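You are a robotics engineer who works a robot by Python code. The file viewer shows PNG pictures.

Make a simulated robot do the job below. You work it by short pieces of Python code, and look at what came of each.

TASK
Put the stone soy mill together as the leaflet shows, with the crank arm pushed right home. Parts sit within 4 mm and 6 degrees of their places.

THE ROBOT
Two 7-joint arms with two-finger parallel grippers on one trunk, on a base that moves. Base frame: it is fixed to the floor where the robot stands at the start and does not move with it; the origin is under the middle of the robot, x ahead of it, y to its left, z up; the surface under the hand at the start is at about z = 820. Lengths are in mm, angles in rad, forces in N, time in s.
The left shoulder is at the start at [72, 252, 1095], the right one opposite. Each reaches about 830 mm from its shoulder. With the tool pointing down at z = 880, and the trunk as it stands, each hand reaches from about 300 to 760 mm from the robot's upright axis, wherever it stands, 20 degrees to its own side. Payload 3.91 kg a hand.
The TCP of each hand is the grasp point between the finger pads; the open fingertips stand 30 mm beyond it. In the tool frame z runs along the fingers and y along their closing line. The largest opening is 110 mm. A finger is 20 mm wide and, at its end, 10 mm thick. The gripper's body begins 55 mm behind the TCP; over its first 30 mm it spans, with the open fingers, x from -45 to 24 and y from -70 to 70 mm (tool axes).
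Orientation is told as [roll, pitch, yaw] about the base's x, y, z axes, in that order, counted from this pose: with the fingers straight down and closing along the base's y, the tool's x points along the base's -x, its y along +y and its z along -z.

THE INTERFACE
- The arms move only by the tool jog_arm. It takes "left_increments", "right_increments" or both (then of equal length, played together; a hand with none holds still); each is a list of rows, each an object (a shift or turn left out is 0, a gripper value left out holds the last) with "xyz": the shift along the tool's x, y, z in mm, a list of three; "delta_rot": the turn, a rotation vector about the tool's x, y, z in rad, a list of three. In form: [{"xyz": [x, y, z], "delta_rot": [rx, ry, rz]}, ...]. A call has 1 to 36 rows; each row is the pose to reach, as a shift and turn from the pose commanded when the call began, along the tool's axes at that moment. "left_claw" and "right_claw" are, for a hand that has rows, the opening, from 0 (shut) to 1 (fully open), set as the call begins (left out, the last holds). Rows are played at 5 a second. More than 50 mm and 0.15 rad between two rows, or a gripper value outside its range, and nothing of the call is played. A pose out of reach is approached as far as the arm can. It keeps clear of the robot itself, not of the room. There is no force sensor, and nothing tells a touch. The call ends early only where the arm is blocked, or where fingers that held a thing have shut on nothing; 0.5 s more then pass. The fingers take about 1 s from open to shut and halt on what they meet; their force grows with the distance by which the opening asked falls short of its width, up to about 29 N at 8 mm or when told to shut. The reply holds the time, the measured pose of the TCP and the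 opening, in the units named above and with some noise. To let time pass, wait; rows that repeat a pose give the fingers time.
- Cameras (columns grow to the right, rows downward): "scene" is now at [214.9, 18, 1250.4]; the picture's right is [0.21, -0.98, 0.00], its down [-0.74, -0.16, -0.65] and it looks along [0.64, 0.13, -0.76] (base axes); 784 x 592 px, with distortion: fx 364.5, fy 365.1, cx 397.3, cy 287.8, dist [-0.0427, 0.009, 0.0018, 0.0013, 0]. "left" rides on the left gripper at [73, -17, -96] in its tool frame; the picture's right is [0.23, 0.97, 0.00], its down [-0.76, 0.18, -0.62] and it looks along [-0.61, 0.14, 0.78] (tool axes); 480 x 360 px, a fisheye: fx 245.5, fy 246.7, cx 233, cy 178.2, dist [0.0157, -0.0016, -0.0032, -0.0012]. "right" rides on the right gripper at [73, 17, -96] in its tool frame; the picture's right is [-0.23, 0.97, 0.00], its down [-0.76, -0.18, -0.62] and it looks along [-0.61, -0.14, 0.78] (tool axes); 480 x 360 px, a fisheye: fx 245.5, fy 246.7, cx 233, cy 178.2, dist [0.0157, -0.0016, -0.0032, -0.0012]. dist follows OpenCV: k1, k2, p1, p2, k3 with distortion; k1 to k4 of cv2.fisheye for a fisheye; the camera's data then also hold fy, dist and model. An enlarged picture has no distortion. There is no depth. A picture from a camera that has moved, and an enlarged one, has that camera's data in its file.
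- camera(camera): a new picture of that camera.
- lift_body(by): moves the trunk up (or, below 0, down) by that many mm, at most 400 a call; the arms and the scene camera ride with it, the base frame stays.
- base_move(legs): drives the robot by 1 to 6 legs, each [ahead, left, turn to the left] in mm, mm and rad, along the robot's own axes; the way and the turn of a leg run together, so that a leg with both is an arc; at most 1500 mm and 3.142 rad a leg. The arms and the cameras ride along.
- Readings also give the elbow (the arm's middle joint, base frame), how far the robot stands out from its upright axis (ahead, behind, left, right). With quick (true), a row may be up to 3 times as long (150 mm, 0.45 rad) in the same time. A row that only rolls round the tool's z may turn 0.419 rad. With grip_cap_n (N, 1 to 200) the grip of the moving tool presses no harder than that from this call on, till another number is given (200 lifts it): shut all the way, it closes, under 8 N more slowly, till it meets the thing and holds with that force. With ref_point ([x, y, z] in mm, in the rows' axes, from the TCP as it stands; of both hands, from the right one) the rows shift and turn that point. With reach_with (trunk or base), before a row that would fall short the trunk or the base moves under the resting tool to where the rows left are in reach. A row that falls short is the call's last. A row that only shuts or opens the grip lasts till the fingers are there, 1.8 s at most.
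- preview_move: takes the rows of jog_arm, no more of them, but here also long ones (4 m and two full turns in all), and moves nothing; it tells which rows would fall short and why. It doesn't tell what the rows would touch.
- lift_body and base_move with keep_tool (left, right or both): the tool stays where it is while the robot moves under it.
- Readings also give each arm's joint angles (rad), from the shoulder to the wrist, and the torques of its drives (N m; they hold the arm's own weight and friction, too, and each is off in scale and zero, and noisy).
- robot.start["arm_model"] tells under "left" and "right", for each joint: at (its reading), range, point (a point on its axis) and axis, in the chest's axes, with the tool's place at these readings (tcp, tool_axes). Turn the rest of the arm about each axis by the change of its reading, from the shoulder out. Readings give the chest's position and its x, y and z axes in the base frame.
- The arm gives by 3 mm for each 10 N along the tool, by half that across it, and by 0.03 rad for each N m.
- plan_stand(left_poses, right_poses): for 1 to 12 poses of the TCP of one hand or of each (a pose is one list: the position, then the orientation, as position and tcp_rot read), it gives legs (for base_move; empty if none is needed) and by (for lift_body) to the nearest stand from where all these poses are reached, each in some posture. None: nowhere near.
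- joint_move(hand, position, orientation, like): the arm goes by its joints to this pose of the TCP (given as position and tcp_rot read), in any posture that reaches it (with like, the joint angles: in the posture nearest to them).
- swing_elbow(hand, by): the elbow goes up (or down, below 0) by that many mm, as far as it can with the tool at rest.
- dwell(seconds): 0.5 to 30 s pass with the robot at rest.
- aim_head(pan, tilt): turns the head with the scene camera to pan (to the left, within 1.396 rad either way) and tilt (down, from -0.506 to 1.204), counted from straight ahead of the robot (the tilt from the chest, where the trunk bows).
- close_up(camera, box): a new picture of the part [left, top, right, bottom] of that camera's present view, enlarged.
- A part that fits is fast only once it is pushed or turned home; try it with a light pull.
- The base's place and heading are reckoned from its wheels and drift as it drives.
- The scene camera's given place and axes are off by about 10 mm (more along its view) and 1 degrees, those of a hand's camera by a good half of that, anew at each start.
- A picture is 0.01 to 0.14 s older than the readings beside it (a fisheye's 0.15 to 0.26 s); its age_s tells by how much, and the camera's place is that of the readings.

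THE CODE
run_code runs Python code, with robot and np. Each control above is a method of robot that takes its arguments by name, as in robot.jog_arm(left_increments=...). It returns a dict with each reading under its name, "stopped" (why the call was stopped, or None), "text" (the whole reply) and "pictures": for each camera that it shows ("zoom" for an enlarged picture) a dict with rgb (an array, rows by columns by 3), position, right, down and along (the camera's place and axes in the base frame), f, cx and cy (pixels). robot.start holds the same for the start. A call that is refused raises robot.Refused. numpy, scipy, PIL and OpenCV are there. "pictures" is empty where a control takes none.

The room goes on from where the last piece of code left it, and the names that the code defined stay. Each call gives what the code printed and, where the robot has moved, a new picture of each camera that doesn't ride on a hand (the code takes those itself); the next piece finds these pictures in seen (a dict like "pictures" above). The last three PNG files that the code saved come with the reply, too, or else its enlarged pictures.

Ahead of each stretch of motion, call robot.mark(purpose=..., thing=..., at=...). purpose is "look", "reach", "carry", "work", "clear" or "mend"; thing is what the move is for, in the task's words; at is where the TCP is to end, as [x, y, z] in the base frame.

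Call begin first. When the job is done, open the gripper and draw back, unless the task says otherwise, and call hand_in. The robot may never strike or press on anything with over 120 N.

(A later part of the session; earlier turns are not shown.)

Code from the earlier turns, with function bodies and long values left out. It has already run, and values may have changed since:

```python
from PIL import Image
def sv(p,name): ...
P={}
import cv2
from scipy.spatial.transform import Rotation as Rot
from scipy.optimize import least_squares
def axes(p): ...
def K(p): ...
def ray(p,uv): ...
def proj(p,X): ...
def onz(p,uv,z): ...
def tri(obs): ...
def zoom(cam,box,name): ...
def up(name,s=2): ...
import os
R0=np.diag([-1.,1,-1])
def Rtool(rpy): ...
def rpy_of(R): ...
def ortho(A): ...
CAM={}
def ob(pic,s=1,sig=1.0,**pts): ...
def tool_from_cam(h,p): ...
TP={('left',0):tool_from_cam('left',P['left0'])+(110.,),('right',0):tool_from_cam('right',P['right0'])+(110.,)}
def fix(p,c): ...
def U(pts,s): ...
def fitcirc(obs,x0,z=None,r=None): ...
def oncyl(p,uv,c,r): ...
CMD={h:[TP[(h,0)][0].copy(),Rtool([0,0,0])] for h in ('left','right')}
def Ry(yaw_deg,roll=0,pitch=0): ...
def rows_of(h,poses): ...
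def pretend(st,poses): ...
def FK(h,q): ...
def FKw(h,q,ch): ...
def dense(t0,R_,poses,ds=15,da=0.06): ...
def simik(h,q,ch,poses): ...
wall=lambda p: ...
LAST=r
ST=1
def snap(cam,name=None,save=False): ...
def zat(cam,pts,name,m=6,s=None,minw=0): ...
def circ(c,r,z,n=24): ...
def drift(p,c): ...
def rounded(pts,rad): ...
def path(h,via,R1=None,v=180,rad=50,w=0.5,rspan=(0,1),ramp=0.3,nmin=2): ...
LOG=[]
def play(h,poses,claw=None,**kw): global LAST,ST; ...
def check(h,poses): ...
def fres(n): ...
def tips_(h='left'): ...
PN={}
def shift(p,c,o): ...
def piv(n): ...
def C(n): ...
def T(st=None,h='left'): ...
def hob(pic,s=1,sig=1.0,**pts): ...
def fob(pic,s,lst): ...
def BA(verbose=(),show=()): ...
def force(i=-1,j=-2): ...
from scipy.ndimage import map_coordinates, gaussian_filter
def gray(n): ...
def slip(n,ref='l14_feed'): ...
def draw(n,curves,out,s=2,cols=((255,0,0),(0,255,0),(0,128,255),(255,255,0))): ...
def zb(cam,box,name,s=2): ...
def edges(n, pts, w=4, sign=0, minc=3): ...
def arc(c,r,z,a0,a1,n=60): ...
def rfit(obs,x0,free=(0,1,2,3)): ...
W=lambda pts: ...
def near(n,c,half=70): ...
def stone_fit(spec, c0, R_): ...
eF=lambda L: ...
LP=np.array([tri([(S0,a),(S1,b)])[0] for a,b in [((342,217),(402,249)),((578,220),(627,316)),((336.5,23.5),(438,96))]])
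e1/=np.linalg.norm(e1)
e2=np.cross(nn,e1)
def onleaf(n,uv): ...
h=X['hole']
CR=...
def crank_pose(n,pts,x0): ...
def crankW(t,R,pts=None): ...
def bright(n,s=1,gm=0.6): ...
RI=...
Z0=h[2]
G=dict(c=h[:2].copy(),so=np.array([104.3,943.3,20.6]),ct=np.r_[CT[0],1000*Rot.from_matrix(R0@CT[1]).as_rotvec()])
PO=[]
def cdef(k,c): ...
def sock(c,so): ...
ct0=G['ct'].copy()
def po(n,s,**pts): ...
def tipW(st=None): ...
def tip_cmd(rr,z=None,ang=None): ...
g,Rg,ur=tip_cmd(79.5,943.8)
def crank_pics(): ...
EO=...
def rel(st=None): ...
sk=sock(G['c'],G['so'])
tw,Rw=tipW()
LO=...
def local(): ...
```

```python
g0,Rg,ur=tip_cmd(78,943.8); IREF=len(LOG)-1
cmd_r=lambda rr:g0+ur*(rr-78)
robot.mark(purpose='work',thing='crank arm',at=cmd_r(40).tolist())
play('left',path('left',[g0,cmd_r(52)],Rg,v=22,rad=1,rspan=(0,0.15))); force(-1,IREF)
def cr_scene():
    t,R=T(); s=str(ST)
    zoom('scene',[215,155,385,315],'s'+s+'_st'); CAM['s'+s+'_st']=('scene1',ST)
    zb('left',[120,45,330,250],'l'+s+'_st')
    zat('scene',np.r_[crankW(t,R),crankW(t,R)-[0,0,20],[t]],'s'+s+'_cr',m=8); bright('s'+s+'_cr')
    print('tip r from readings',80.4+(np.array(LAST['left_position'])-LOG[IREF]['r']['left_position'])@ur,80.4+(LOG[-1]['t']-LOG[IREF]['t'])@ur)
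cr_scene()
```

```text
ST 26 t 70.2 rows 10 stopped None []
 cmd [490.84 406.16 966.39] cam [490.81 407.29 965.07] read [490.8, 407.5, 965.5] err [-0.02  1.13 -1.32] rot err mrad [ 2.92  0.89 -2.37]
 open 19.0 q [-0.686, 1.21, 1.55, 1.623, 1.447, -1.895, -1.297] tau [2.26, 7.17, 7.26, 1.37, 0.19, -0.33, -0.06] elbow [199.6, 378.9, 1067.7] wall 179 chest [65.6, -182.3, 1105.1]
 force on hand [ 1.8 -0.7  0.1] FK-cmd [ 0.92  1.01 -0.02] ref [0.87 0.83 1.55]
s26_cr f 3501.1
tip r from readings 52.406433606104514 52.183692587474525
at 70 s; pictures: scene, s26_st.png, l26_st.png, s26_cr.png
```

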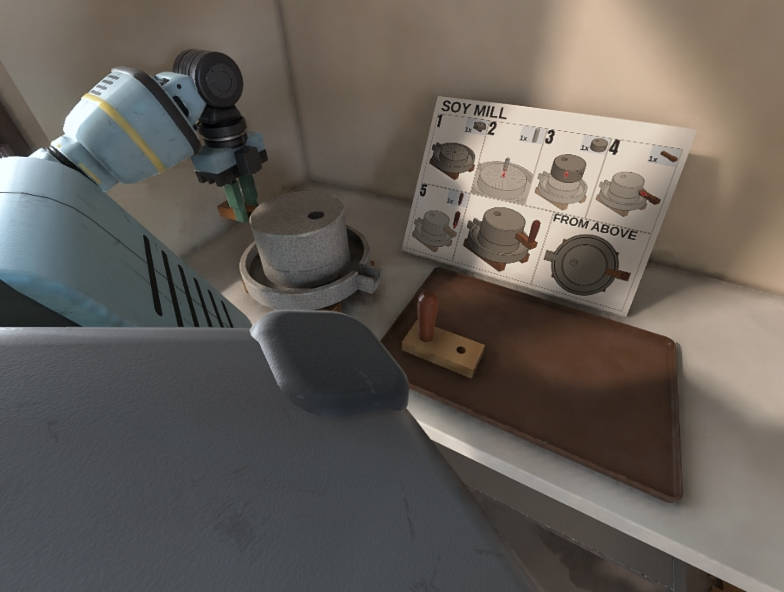

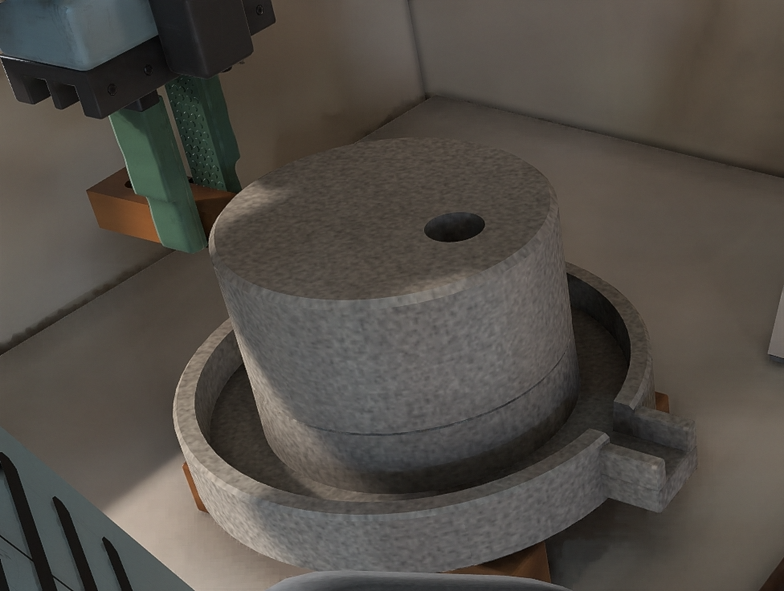

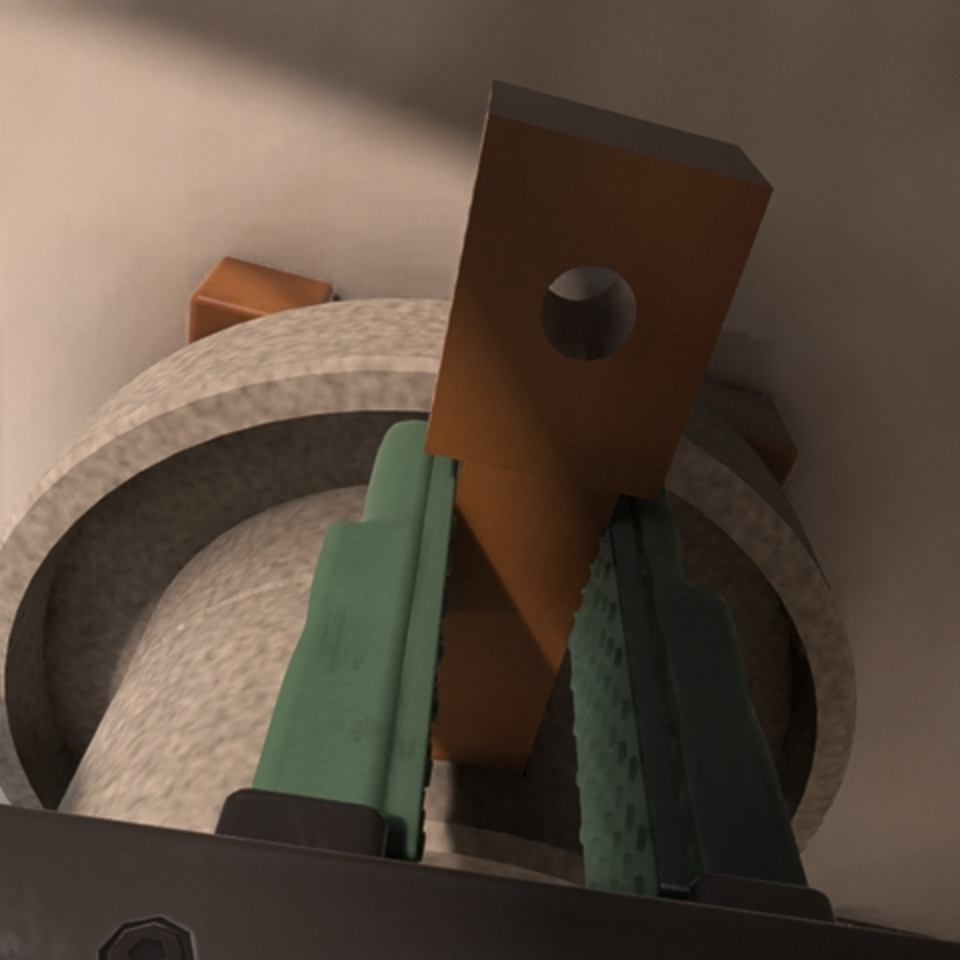

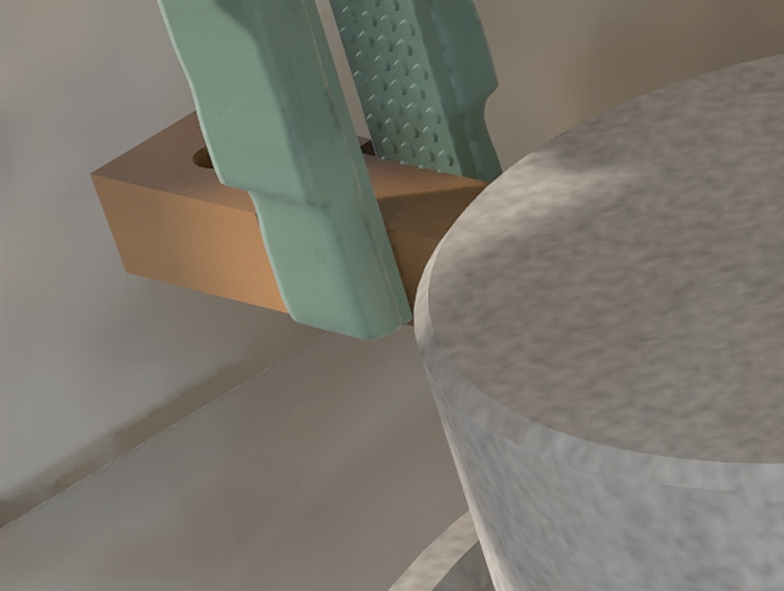

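```python
robot.mark(purpose='work',thing='crank arm',at=cmd_r(40).tolist())
play('left',path('left',[cmd_r(37)],v=15)); force(-1,IREF+1)
cr_scene()
```

```text
ST 27 t 71.9 rows 8 stopped None []
 cmd [494.55 391.63 966.39] cam [494.61 394.2  965.7 ] read [494.3, 394.2, 966.2] err [ 0.06  2.57 -0.69] rot err mrad [ 2.3   1.17 -0.42]
 open 19.0 q [-0.679, 1.218, 1.539, 1.656, 1.457, -1.895, -1.253] tau [2.85, 8.03, 7.03, 2.75, 0.9, -0.14, 0.0] elbow [204.4, 378.9, 1062.3] wall 179 chest [64.1, -180.2, 1105.3]
 force on hand [ 0.4  4.6 -0.4] FK-cmd [0.78 2.77 0.37] ref [ 0.92  1.01 -0.02]
s27_cr f 3508.6
tip r from readings 38.653976607185314 38.55851895704313
at 72 s; pictures: scene, s27_st.png, l27_st.png, s27_cr.png
```

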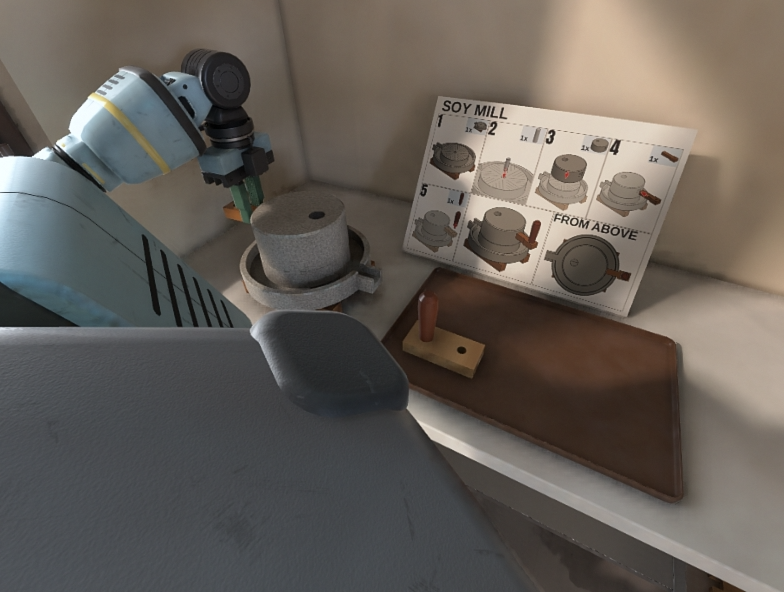

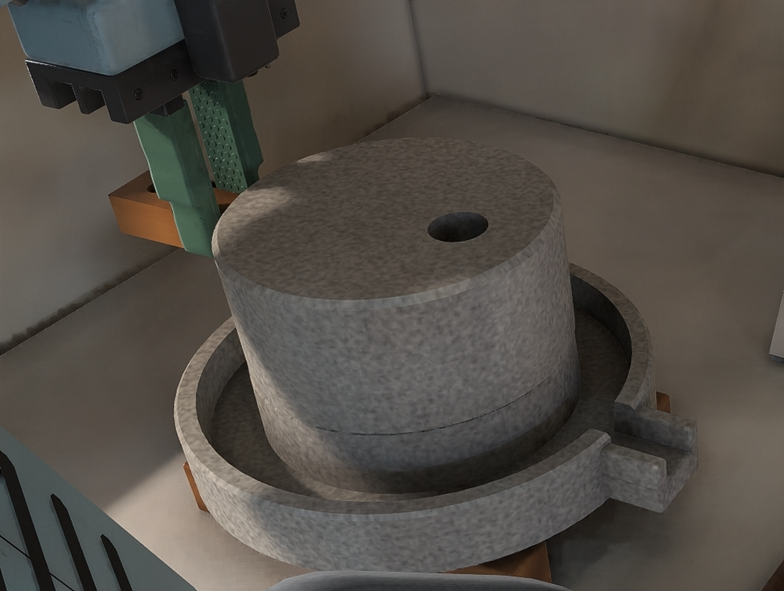

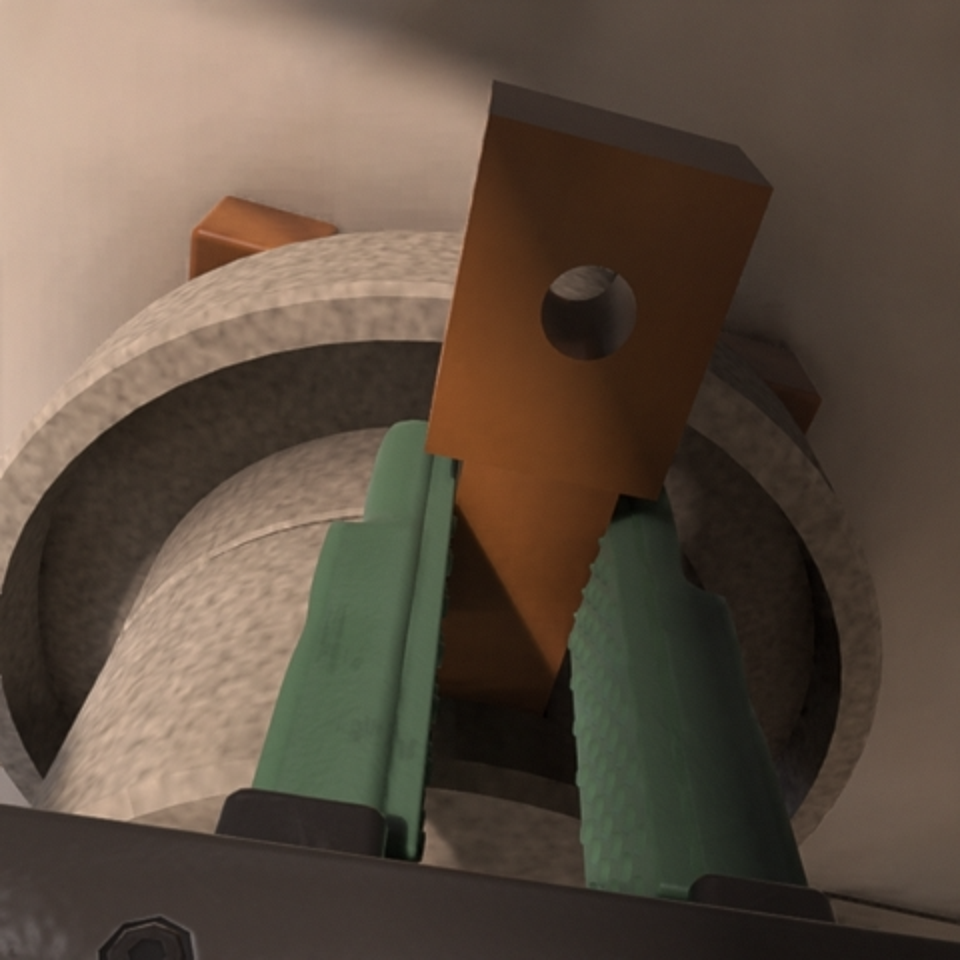

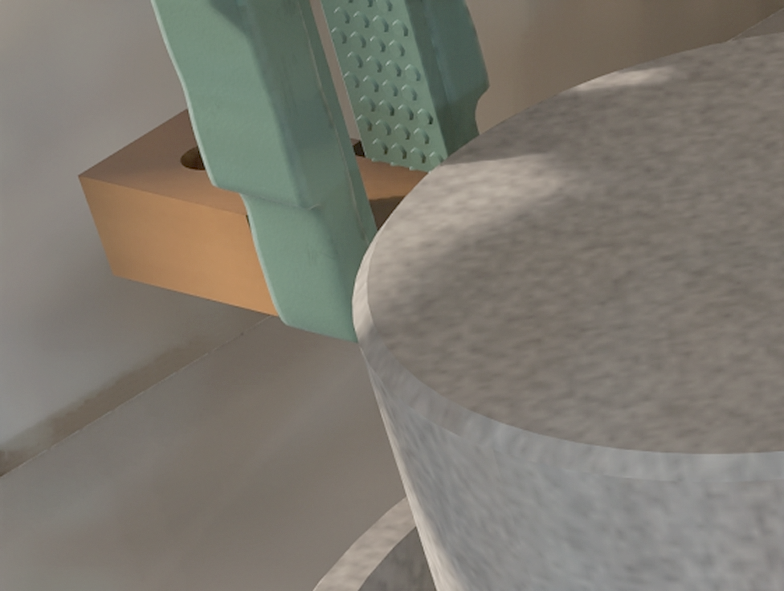

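```python
def shank_view(name):
    zb('left',[200,165,270,235],name); os.remove(name+'.png')
    tw,Rw=tipW(); gx,gy=np.meshgrid(np.linspace(-15,15,301),np.linspace(-50,-20,301))
    Wp=tw+np.c_[gy.ravel(),gx.ravel(),np.full(gx.size,10.)]@Rw.T
    uv=proj(C(name),Wp).reshape(301,301,2).astype('float32'); im=cv2.remap(P[name]['rgb'],uv[...,0],uv[...,1],cv2.INTER_CUBIC).astype(float)
    s=((im[...,0]-im[...,2])/(im.sum(2)+1))[:,130:190].mean(1); gs=np.gradient(gaussian_filter(s,3)); i=np.argmin(gs[10:-10])+10
    print(' exposed shank %.1f mm (leaflet 39.4)'%(74-50+i*0.1)); return (255*(im/255)**0.5).astype('uint8')
a=shank_view('l27_sh')
robot.mark(purpose='work',thing='crank arm',at=cmd_r(38).tolist())
play('left',path('left',[cmd_r(33.5)],v=10)); force(-1,IREF+1)
cr_scene(); b=shank_view('l28_sh'); os.remove('s28_cr.png')
Image.fromarray(np.hstack([a,b])).save('cmp.png')
```

```text
exposed shank 39.3 mm (leaflet 39.4)
ST 28 t 72.7 rows 3 stopped None []
 cmd [495.42 388.23 966.39] cam [494.49 394.48 965.97] read [494.3, 394.0, 966.3] err [-0.92  6.25 -0.42] rot err mrad [ 5.1  -0.42 -0.01]
 open 19.0 q [-0.677, 1.22, 1.538, 1.66, 1.454, -1.897, -1.246] tau [3.25, 10.89, 6.06, 4.64, 2.42, 0.37, 0.12] elbow [202.5, 379.5, 1063.2] wall 179 chest [64.4, -179.9, 1105.6]
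 force on hand [-2.5 12.9  2.1] FK-cmd [0.49 5.09 0.92] ref [ 0.92  1.01 -0.02]
s28_cr f 3508.6
tip r from readings 38.4601980417435 38.863860181239794
 exposed shank 39.4 mm (leaflet 39.4)
at 73 s; pictures: scene, s28_st.png, l28_st.png, cmp.png
```

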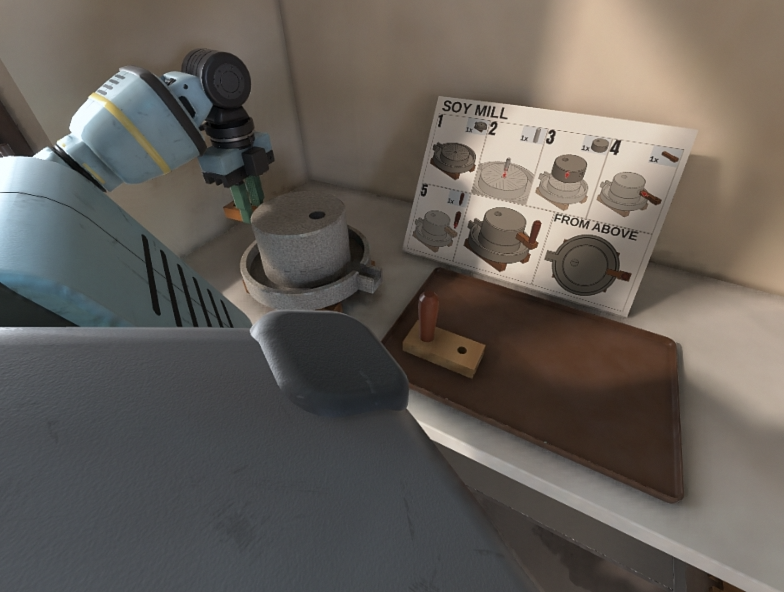

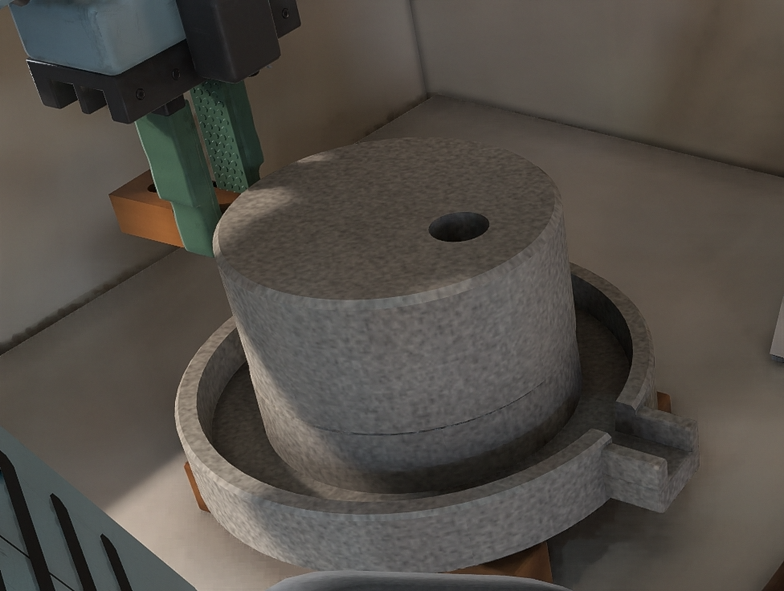

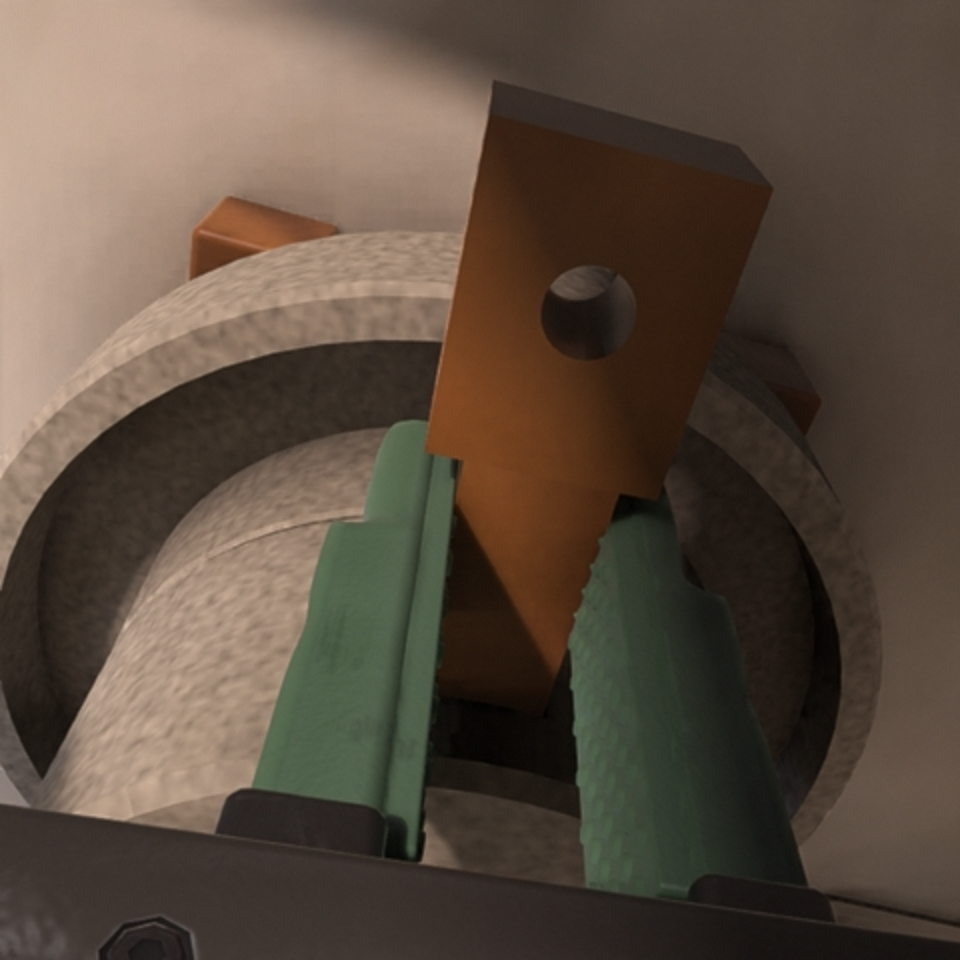

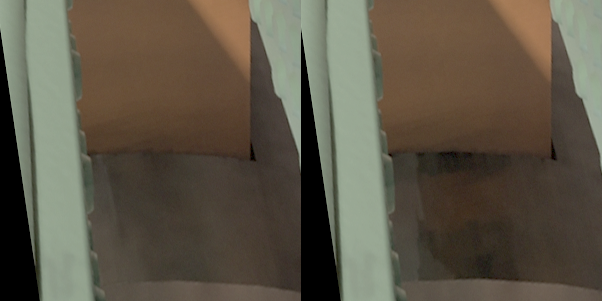

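```python
robot.mark(purpose='work',thing='crank arm',at=cmd_r(40).tolist())
play('left',path('left',[cmd_r(42)],v=14)); force(-1,IREF+1)
cr_scene(); c_=shank_view('l29_sh'); os.remove('s29_cr.png')
Image.fromarray(np.hstack([a,b,c_])).save('cmp.png')
```

```text
ST 29 t 74.1 rows 5 stopped None []
 cmd [493.31 396.47 966.39] cam [494.01 397.42 965.18] read [493.7, 396.2, 967.3] err [ 0.7   0.95 -1.2 ] rot err mrad [ 1.1   0.95 -2.27]
 open 19.0 q [-0.675, 1.216, 1.538, 1.646, 1.454, -1.897, -1.267] tau [2.04, 6.43, 8.42, 1.71, -0.04, -0.16, -0.1] elbow [198.7, 381.9, 1062.2] wall 176 chest [64.2, -180.6, 1104.4]
 force on hand [ 2.1 -0.8 -2.9] FK-cmd [1.13 1.27 0.1 ] ref [ 0.92  1.01 -0.02]
s29_cr f 3464.1
tip r from readings 40.74025067252435 41.82613502752298
 exposed shank 40.0 mm (leaflet 39.4)
at 74 s; pictures: scene, s29_st.png, l29_st.png, cmp.png
```

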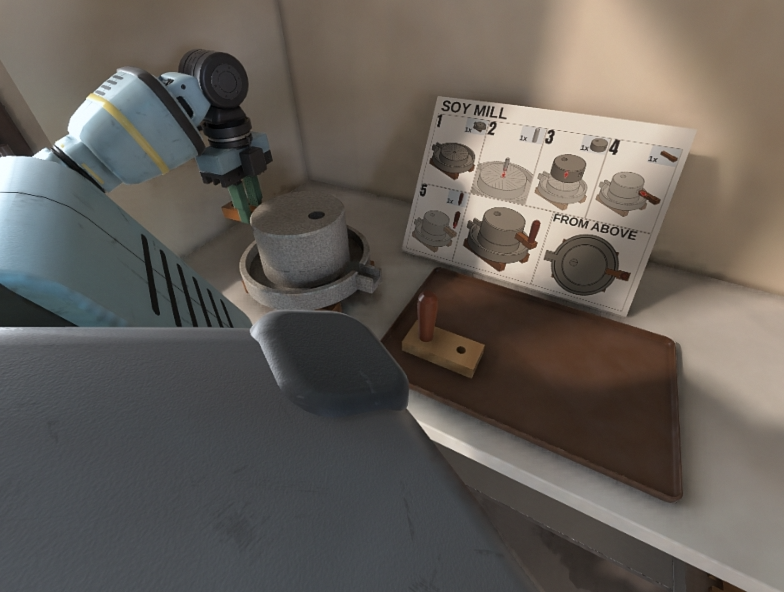

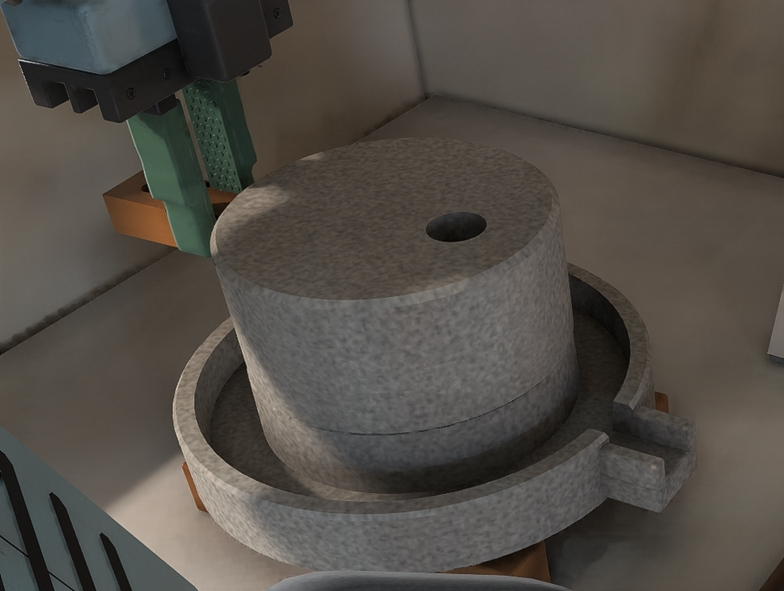

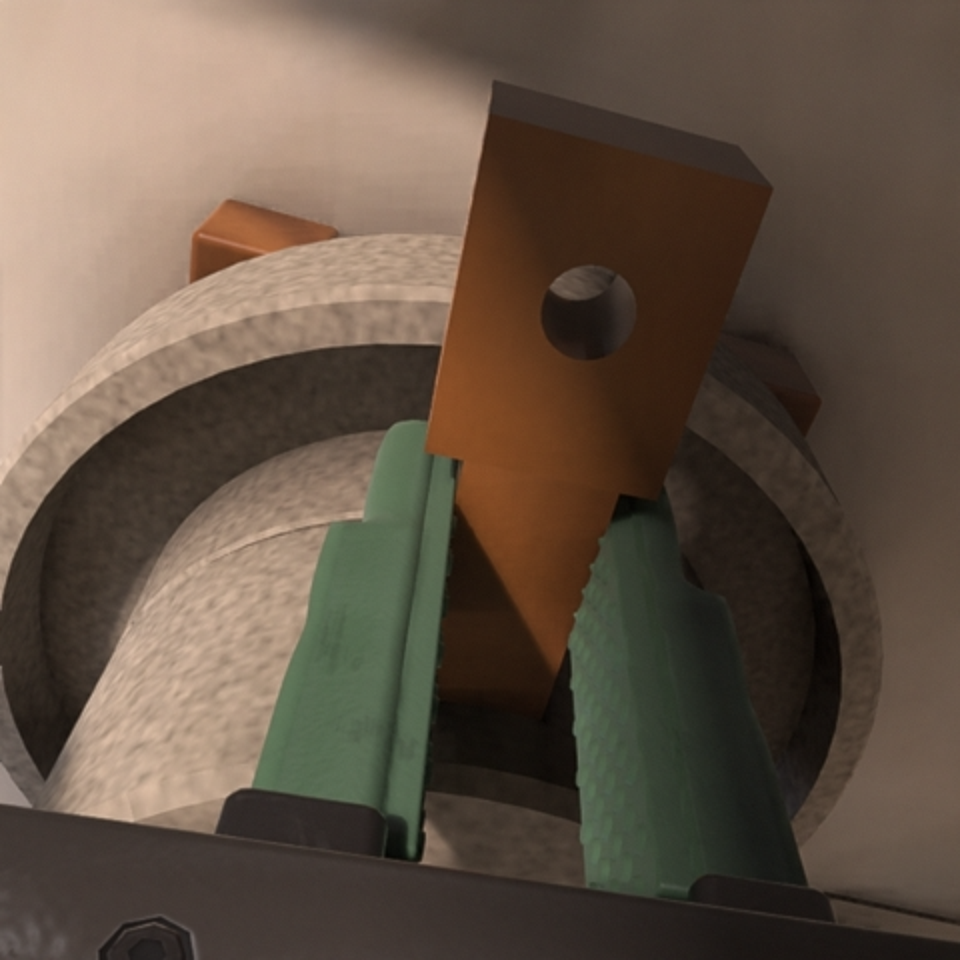

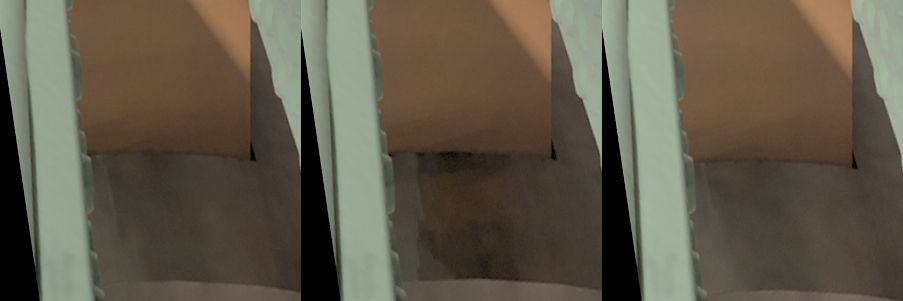

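```python
robot.mark(purpose='work',thing='crank arm',at=cmd_r(38).tolist())
play('left',path('left',[cmd_r(26)],v=14)); force(-1,IREF+1)
cr_scene(); d_=shank_view('l30_sh'); os.remove('s30_cr.png')
Image.fromarray(np.hstack([b,c_,d_])).save('cmp.png')
```

```text
ST 30 t 76.1 rows 9 stopped None []
 cmd [497.27 380.97 966.39] cam [494.46 390.98 965.6 ] read [494.1, 390.9, 966.8] err [-2.81 10.01 -0.79] rot err mrad [19.59  6.57  5.34]
 open 19.0 q [-0.674, 1.223, 1.529, 1.677, 1.445, -1.904, -1.223] tau [3.89, 13.71, 7.57, 6.5, 4.09, 1.36, -0.04] elbow [202.8, 377.4, 1063.4] wall 181 chest [64.1, -178.6, 1105.7]
 force on hand [-4.3 19.9 -1.5] FK-cmd [-1.62  8.61 -0.19] ref [ 0.92  1.01 -0.02]
s30_cr f 3467.8
tip r from readings 35.50612641436884 35.479047452553615
 exposed shank 51.5 mm (leaflet 39.4)
at 76 s; pictures: scene, s30_st.png, l30_st.png, cmp.png
```

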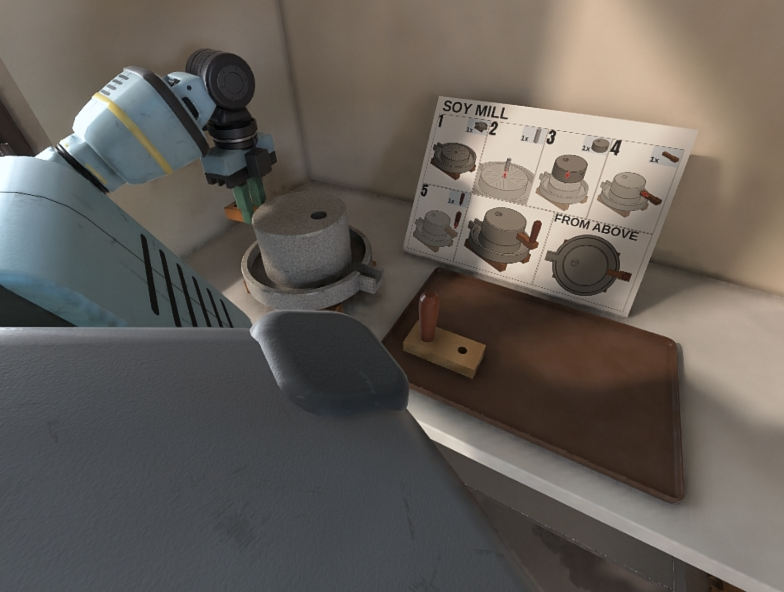

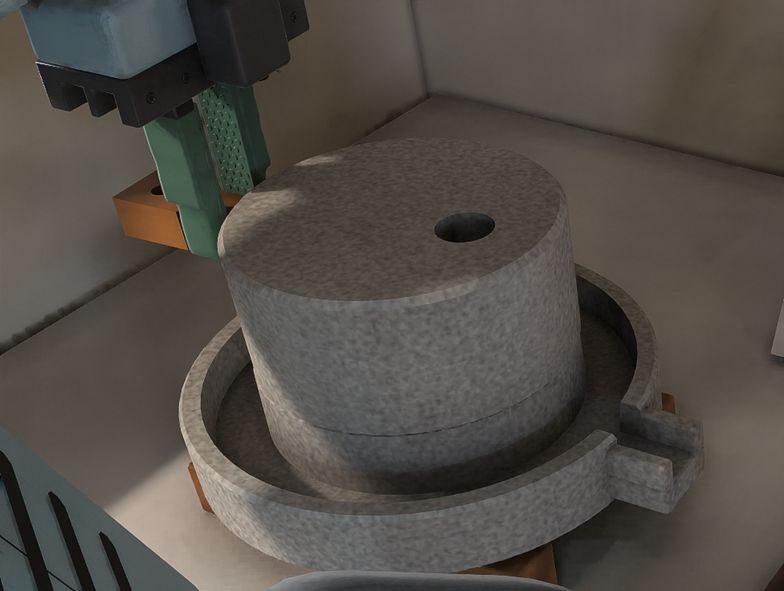

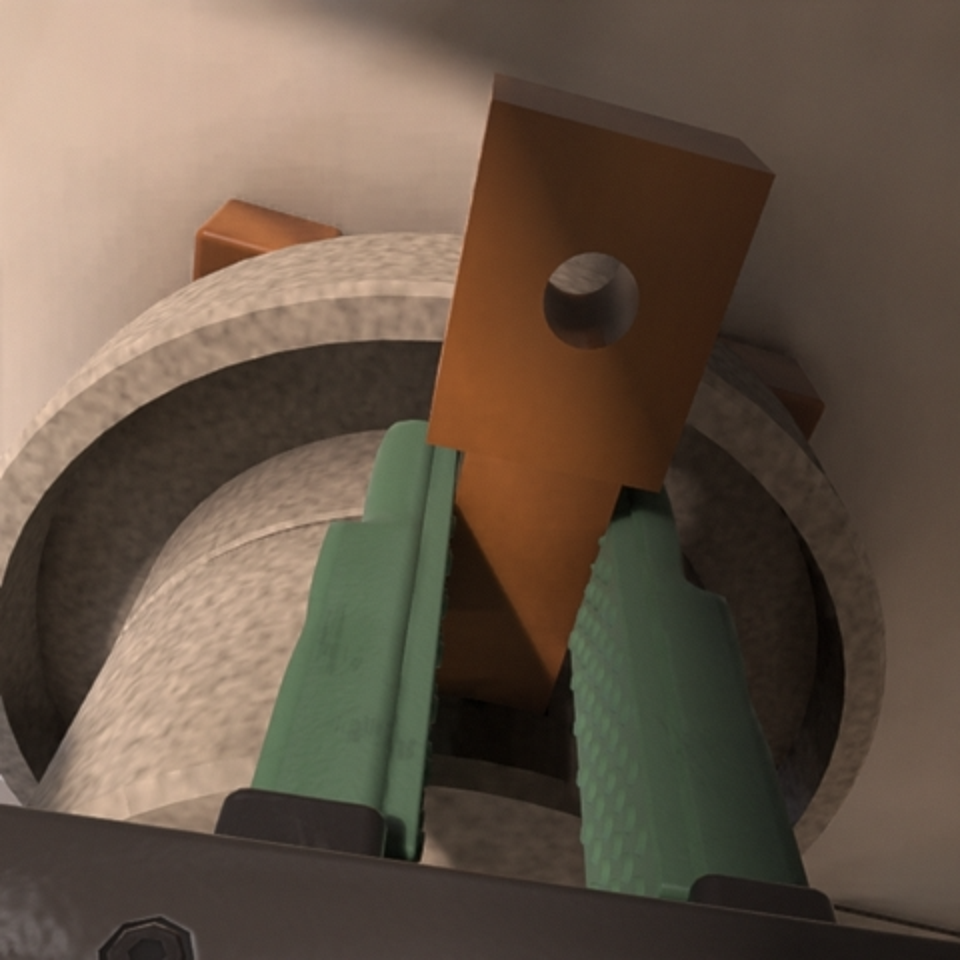

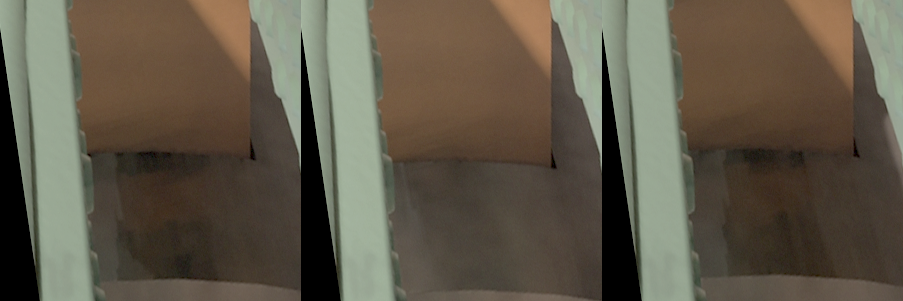

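```python
def depth(n,pts,edge):
    tw,Rw=tipW(CAM[n][1]); ct,cR=crank_pose(n,pts,np.r_[tw,1000*Rot.from_matrix(Rw).as_euler('xyz')])
    p=C(n); o=cR.T@(p['position']-ct); dd=ray(p,U(edge,2))@cR; q=o+dd*((10.2-o[2])/dd[:,2])[:,None]; print(n,'exposed',74+q[:,0],q[:,1]); return ct,cR
depth('l28_st',dict(cNR=(489,114),cNL=(773,189),cFR=(425,451),cFL=(657,499),ch=(589,312.5),cNRb=(494,80),cNLb=(738,146)),[(490,702),(546,716)])
ct,cR=depth('l30_st',dict(cNR=(492,100),cNL=(776,176),cFR=(427,442),cFL=(660,491),ch=(591,300.5),cNRb=(496,73),cNLb=(740,139)),[(490,700),(548,714)])
t,R=T(); G['ct']=np.r_[R.T@(ct-t),1000*Rot.from_matrix(R0@R.T@cR).as_rotvec()]; print(G['ct'])
d_=shank_view('l30_sh')
robot.mark(purpose='work',thing='crank arm',at=cmd_r(40).tolist())
play('left',path('left',[cmd_r(41.5)],v=16)); force(-1,IREF+1)
cr_scene(); e_=shank_view('l31_sh'); os.remove('s31_cr.png')
Image.fromarray(np.hstack([b,d_,e_])).save('cmp.png')
```

```text
crank fit [  509.47   337.64   943.23     1.4      9.36 -1314.49] res 0.71
l28_st exposed [39.19 40.08] [ 1.55 10.49]
 crank fit [  509.44   335.4    943.44     3.96     2.31 -1309.16] res 0.96
l30_st exposed [39.27 40.01] [ 1.31 10.46]
[-58.16   0.05  20.56   5.36 -25.34  -1.19]
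 exposed shank 52.2 mm (leaflet 39.4)
ST 31 t 77.7 rows 7 stopped None []
 cmd [493.44 395.99 966.39] cam [493.7  396.63 965.66] read [494.1, 395.9, 965.6] err [ 0.26  0.64 -0.73] rot err mrad [ 5.28  2.37 -4.99]
 open 19.0 q [-0.667, 1.216, 1.529, 1.649, 1.45, -1.899, -1.267] tau [2.72, 7.15, 9.1, 1.19, -0.44, 0.19, -0.01] elbow [200.3, 379.3, 1059.3] wall 178 chest [65.8, -181.4, 1105.3]
 force on hand [-0.7 -3.  -4.4] FK-cmd [ 0.96  1.05 -1.12] ref [ 0.92  1.01 -0.02]
s31_cr f 3508.6
tip r from readings 40.35059055041439 41.139361333258044
 exposed shank 44.6 mm (leaflet 39.4)
at 78 s; pictures: scene, s31_st.png, l31_st.png, cmp.png
```

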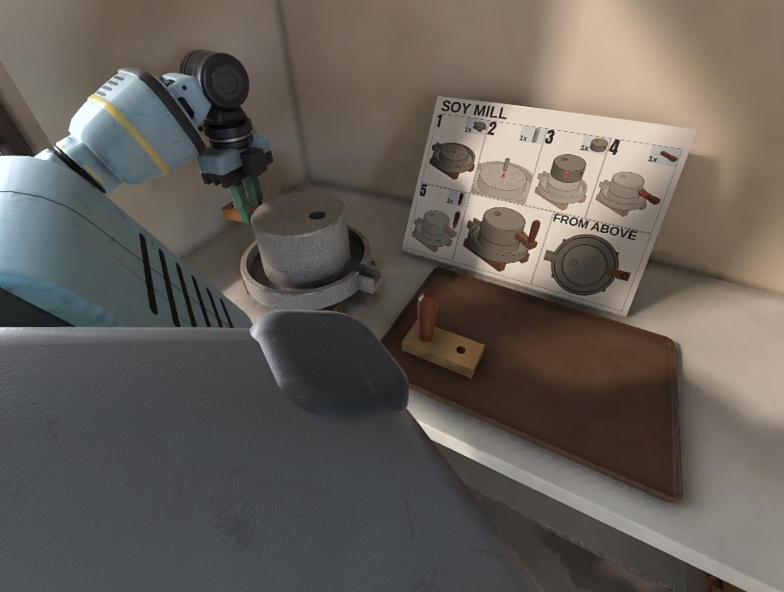

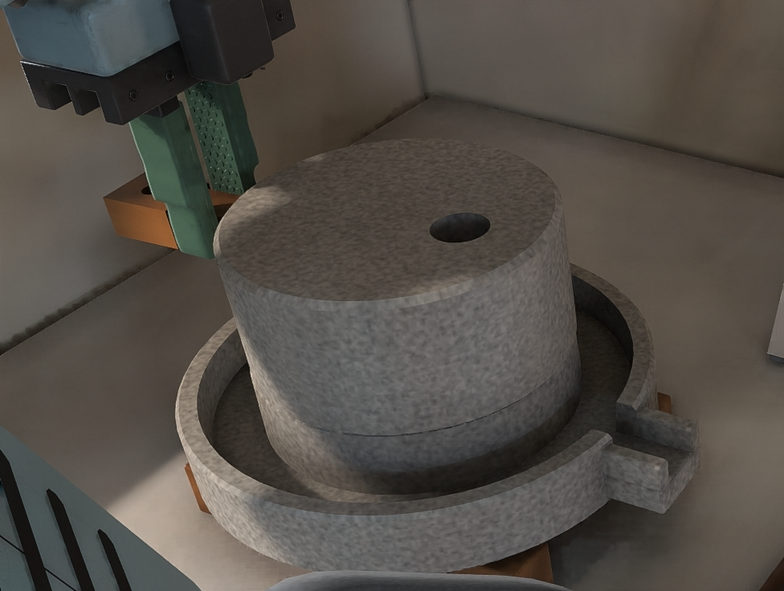

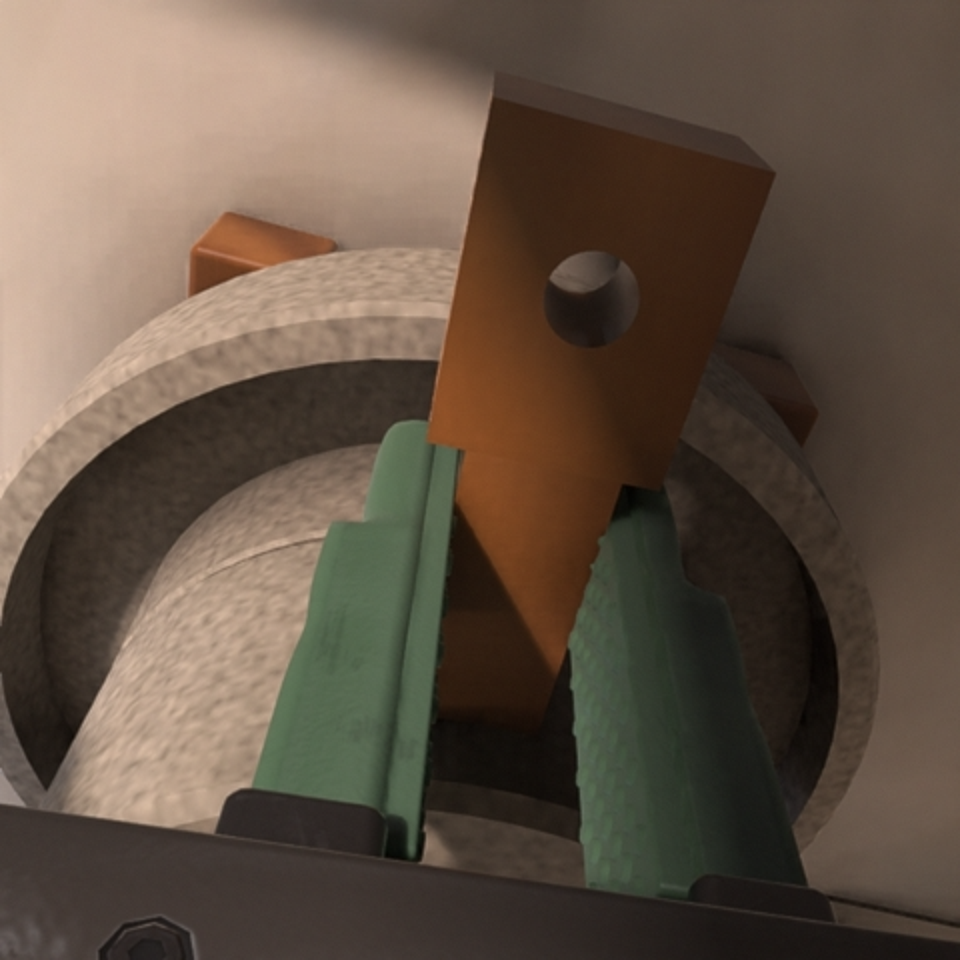

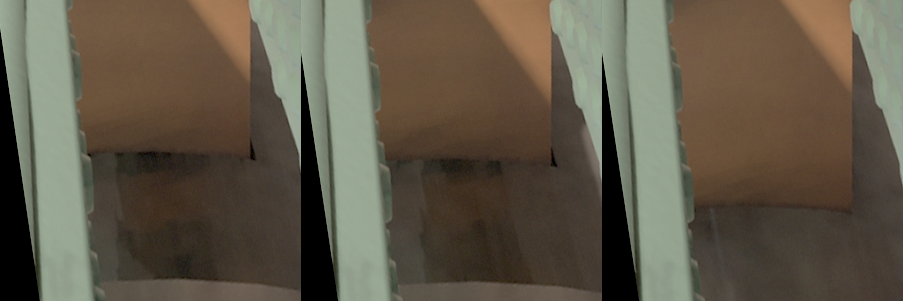

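```python
zb('scene',[535,228,640,300],'s_above')
cc=onleaf('s_above',[(392,296)])[0]
gx,gy=np.meshgrid(np.linspace(-80,80,1601),np.linspace(45,-45,901))
Wp=LP[0]+(cc[0]+gx.ravel())[:,None]*e1+(cc[1]+gy.ravel())[:,None]*e2
uv=proj(C('s_above'),Wp).reshape(901,1601,2).astype('float32'); im=cv2.remap(P['s_above']['rgb'],uv[...,0],uv[...,1],cv2.INTER_CUBIC)
Image.fromarray((255*(im/255.)**0.6).astype('uint8')).save('rect.png'); RECT=im
zb('scene',[590,140,700,222],'s_step4')
```

```text
at 78 s; pictures: s_above.png, rect.png, s_step4.png
```

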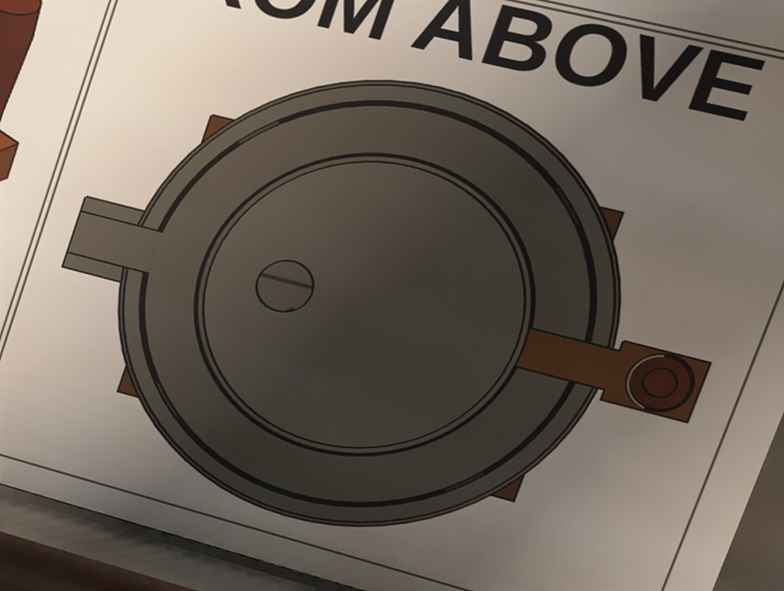

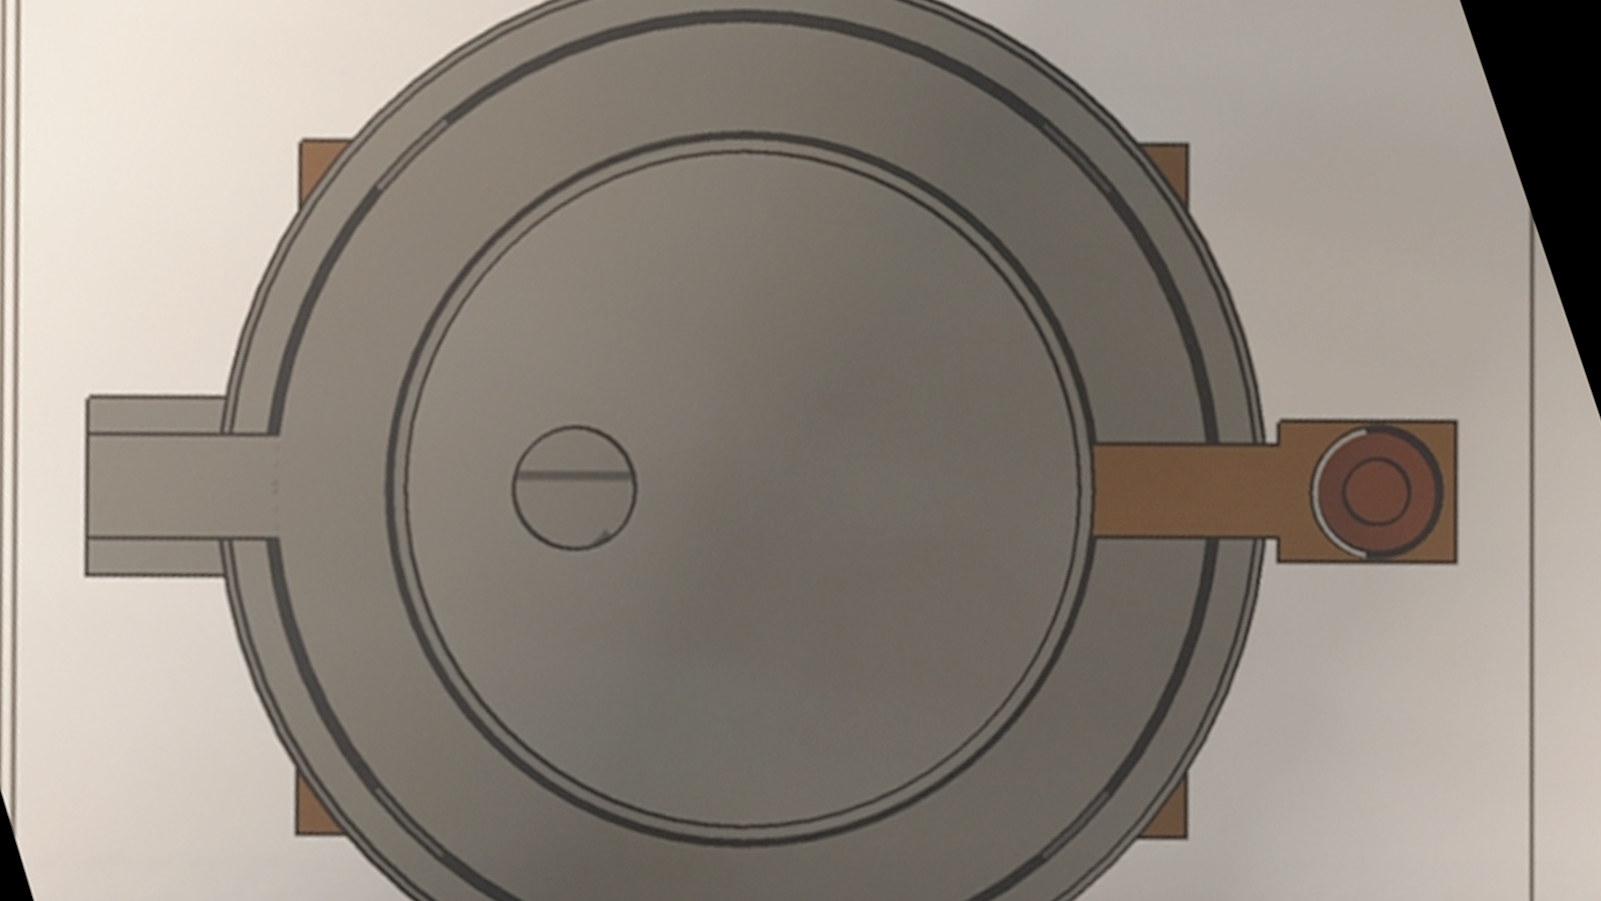

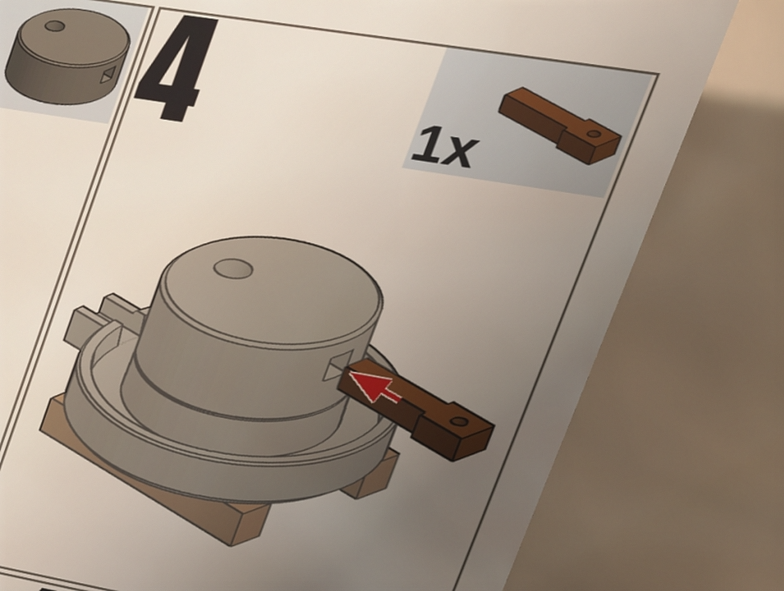

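```python
vv=np.array([ur[1],-ur[0],0]); pitch=lambda mr:Rot.from_rotvec(vv*mr/1000).as_matrix()
print('tip direction after +20 mrad',pitch(20)@-ur)
robot.mark(purpose='work',thing='crank arm',at=cmd_r(77).tolist())
play('left',path('left',[cmd_r(77)+[0,0,0.4]],pitch(20)@Rg,v=35,rspan=(0,0.2))); force(-1,IREF)
crank_pics(); os.remove('l32_st.png'); zb('left',[120,45,330,250],'l32_st')
```

```text
tip direction after +20 mrad [ 0.25 -0.97 -0.02]
ST 32 t 79.5 rows 8 stopped None []
 cmd [484.65 430.38 966.79] cam [484.45 431.12 965.64] read [484.1, 430.0, 966.9] err [-0.2   0.74 -1.15] rot err mrad [-1.75 -4.75  3.34]
 open 19.0 q [-0.665, 1.199, 1.553, 1.567, 1.401, -1.908, -1.372] tau [1.95, 7.12, 7.49, 1.73, -0.09, -0.09, -0.04] elbow [195.1, 383.0, 1059.6] wall 174 chest [65.8, -181.2, 1105.3]
 force on hand [ 1.6 -0.7  0.1] FK-cmd [ 0.68  0.6  -0.12] ref [0.87 0.83 1.55]
l32_tip f 1790.6
s32_cr f 3531.2
at 79 s; pictures: scene, l32_tip.png, s32_cr.png, l32_st.png
```

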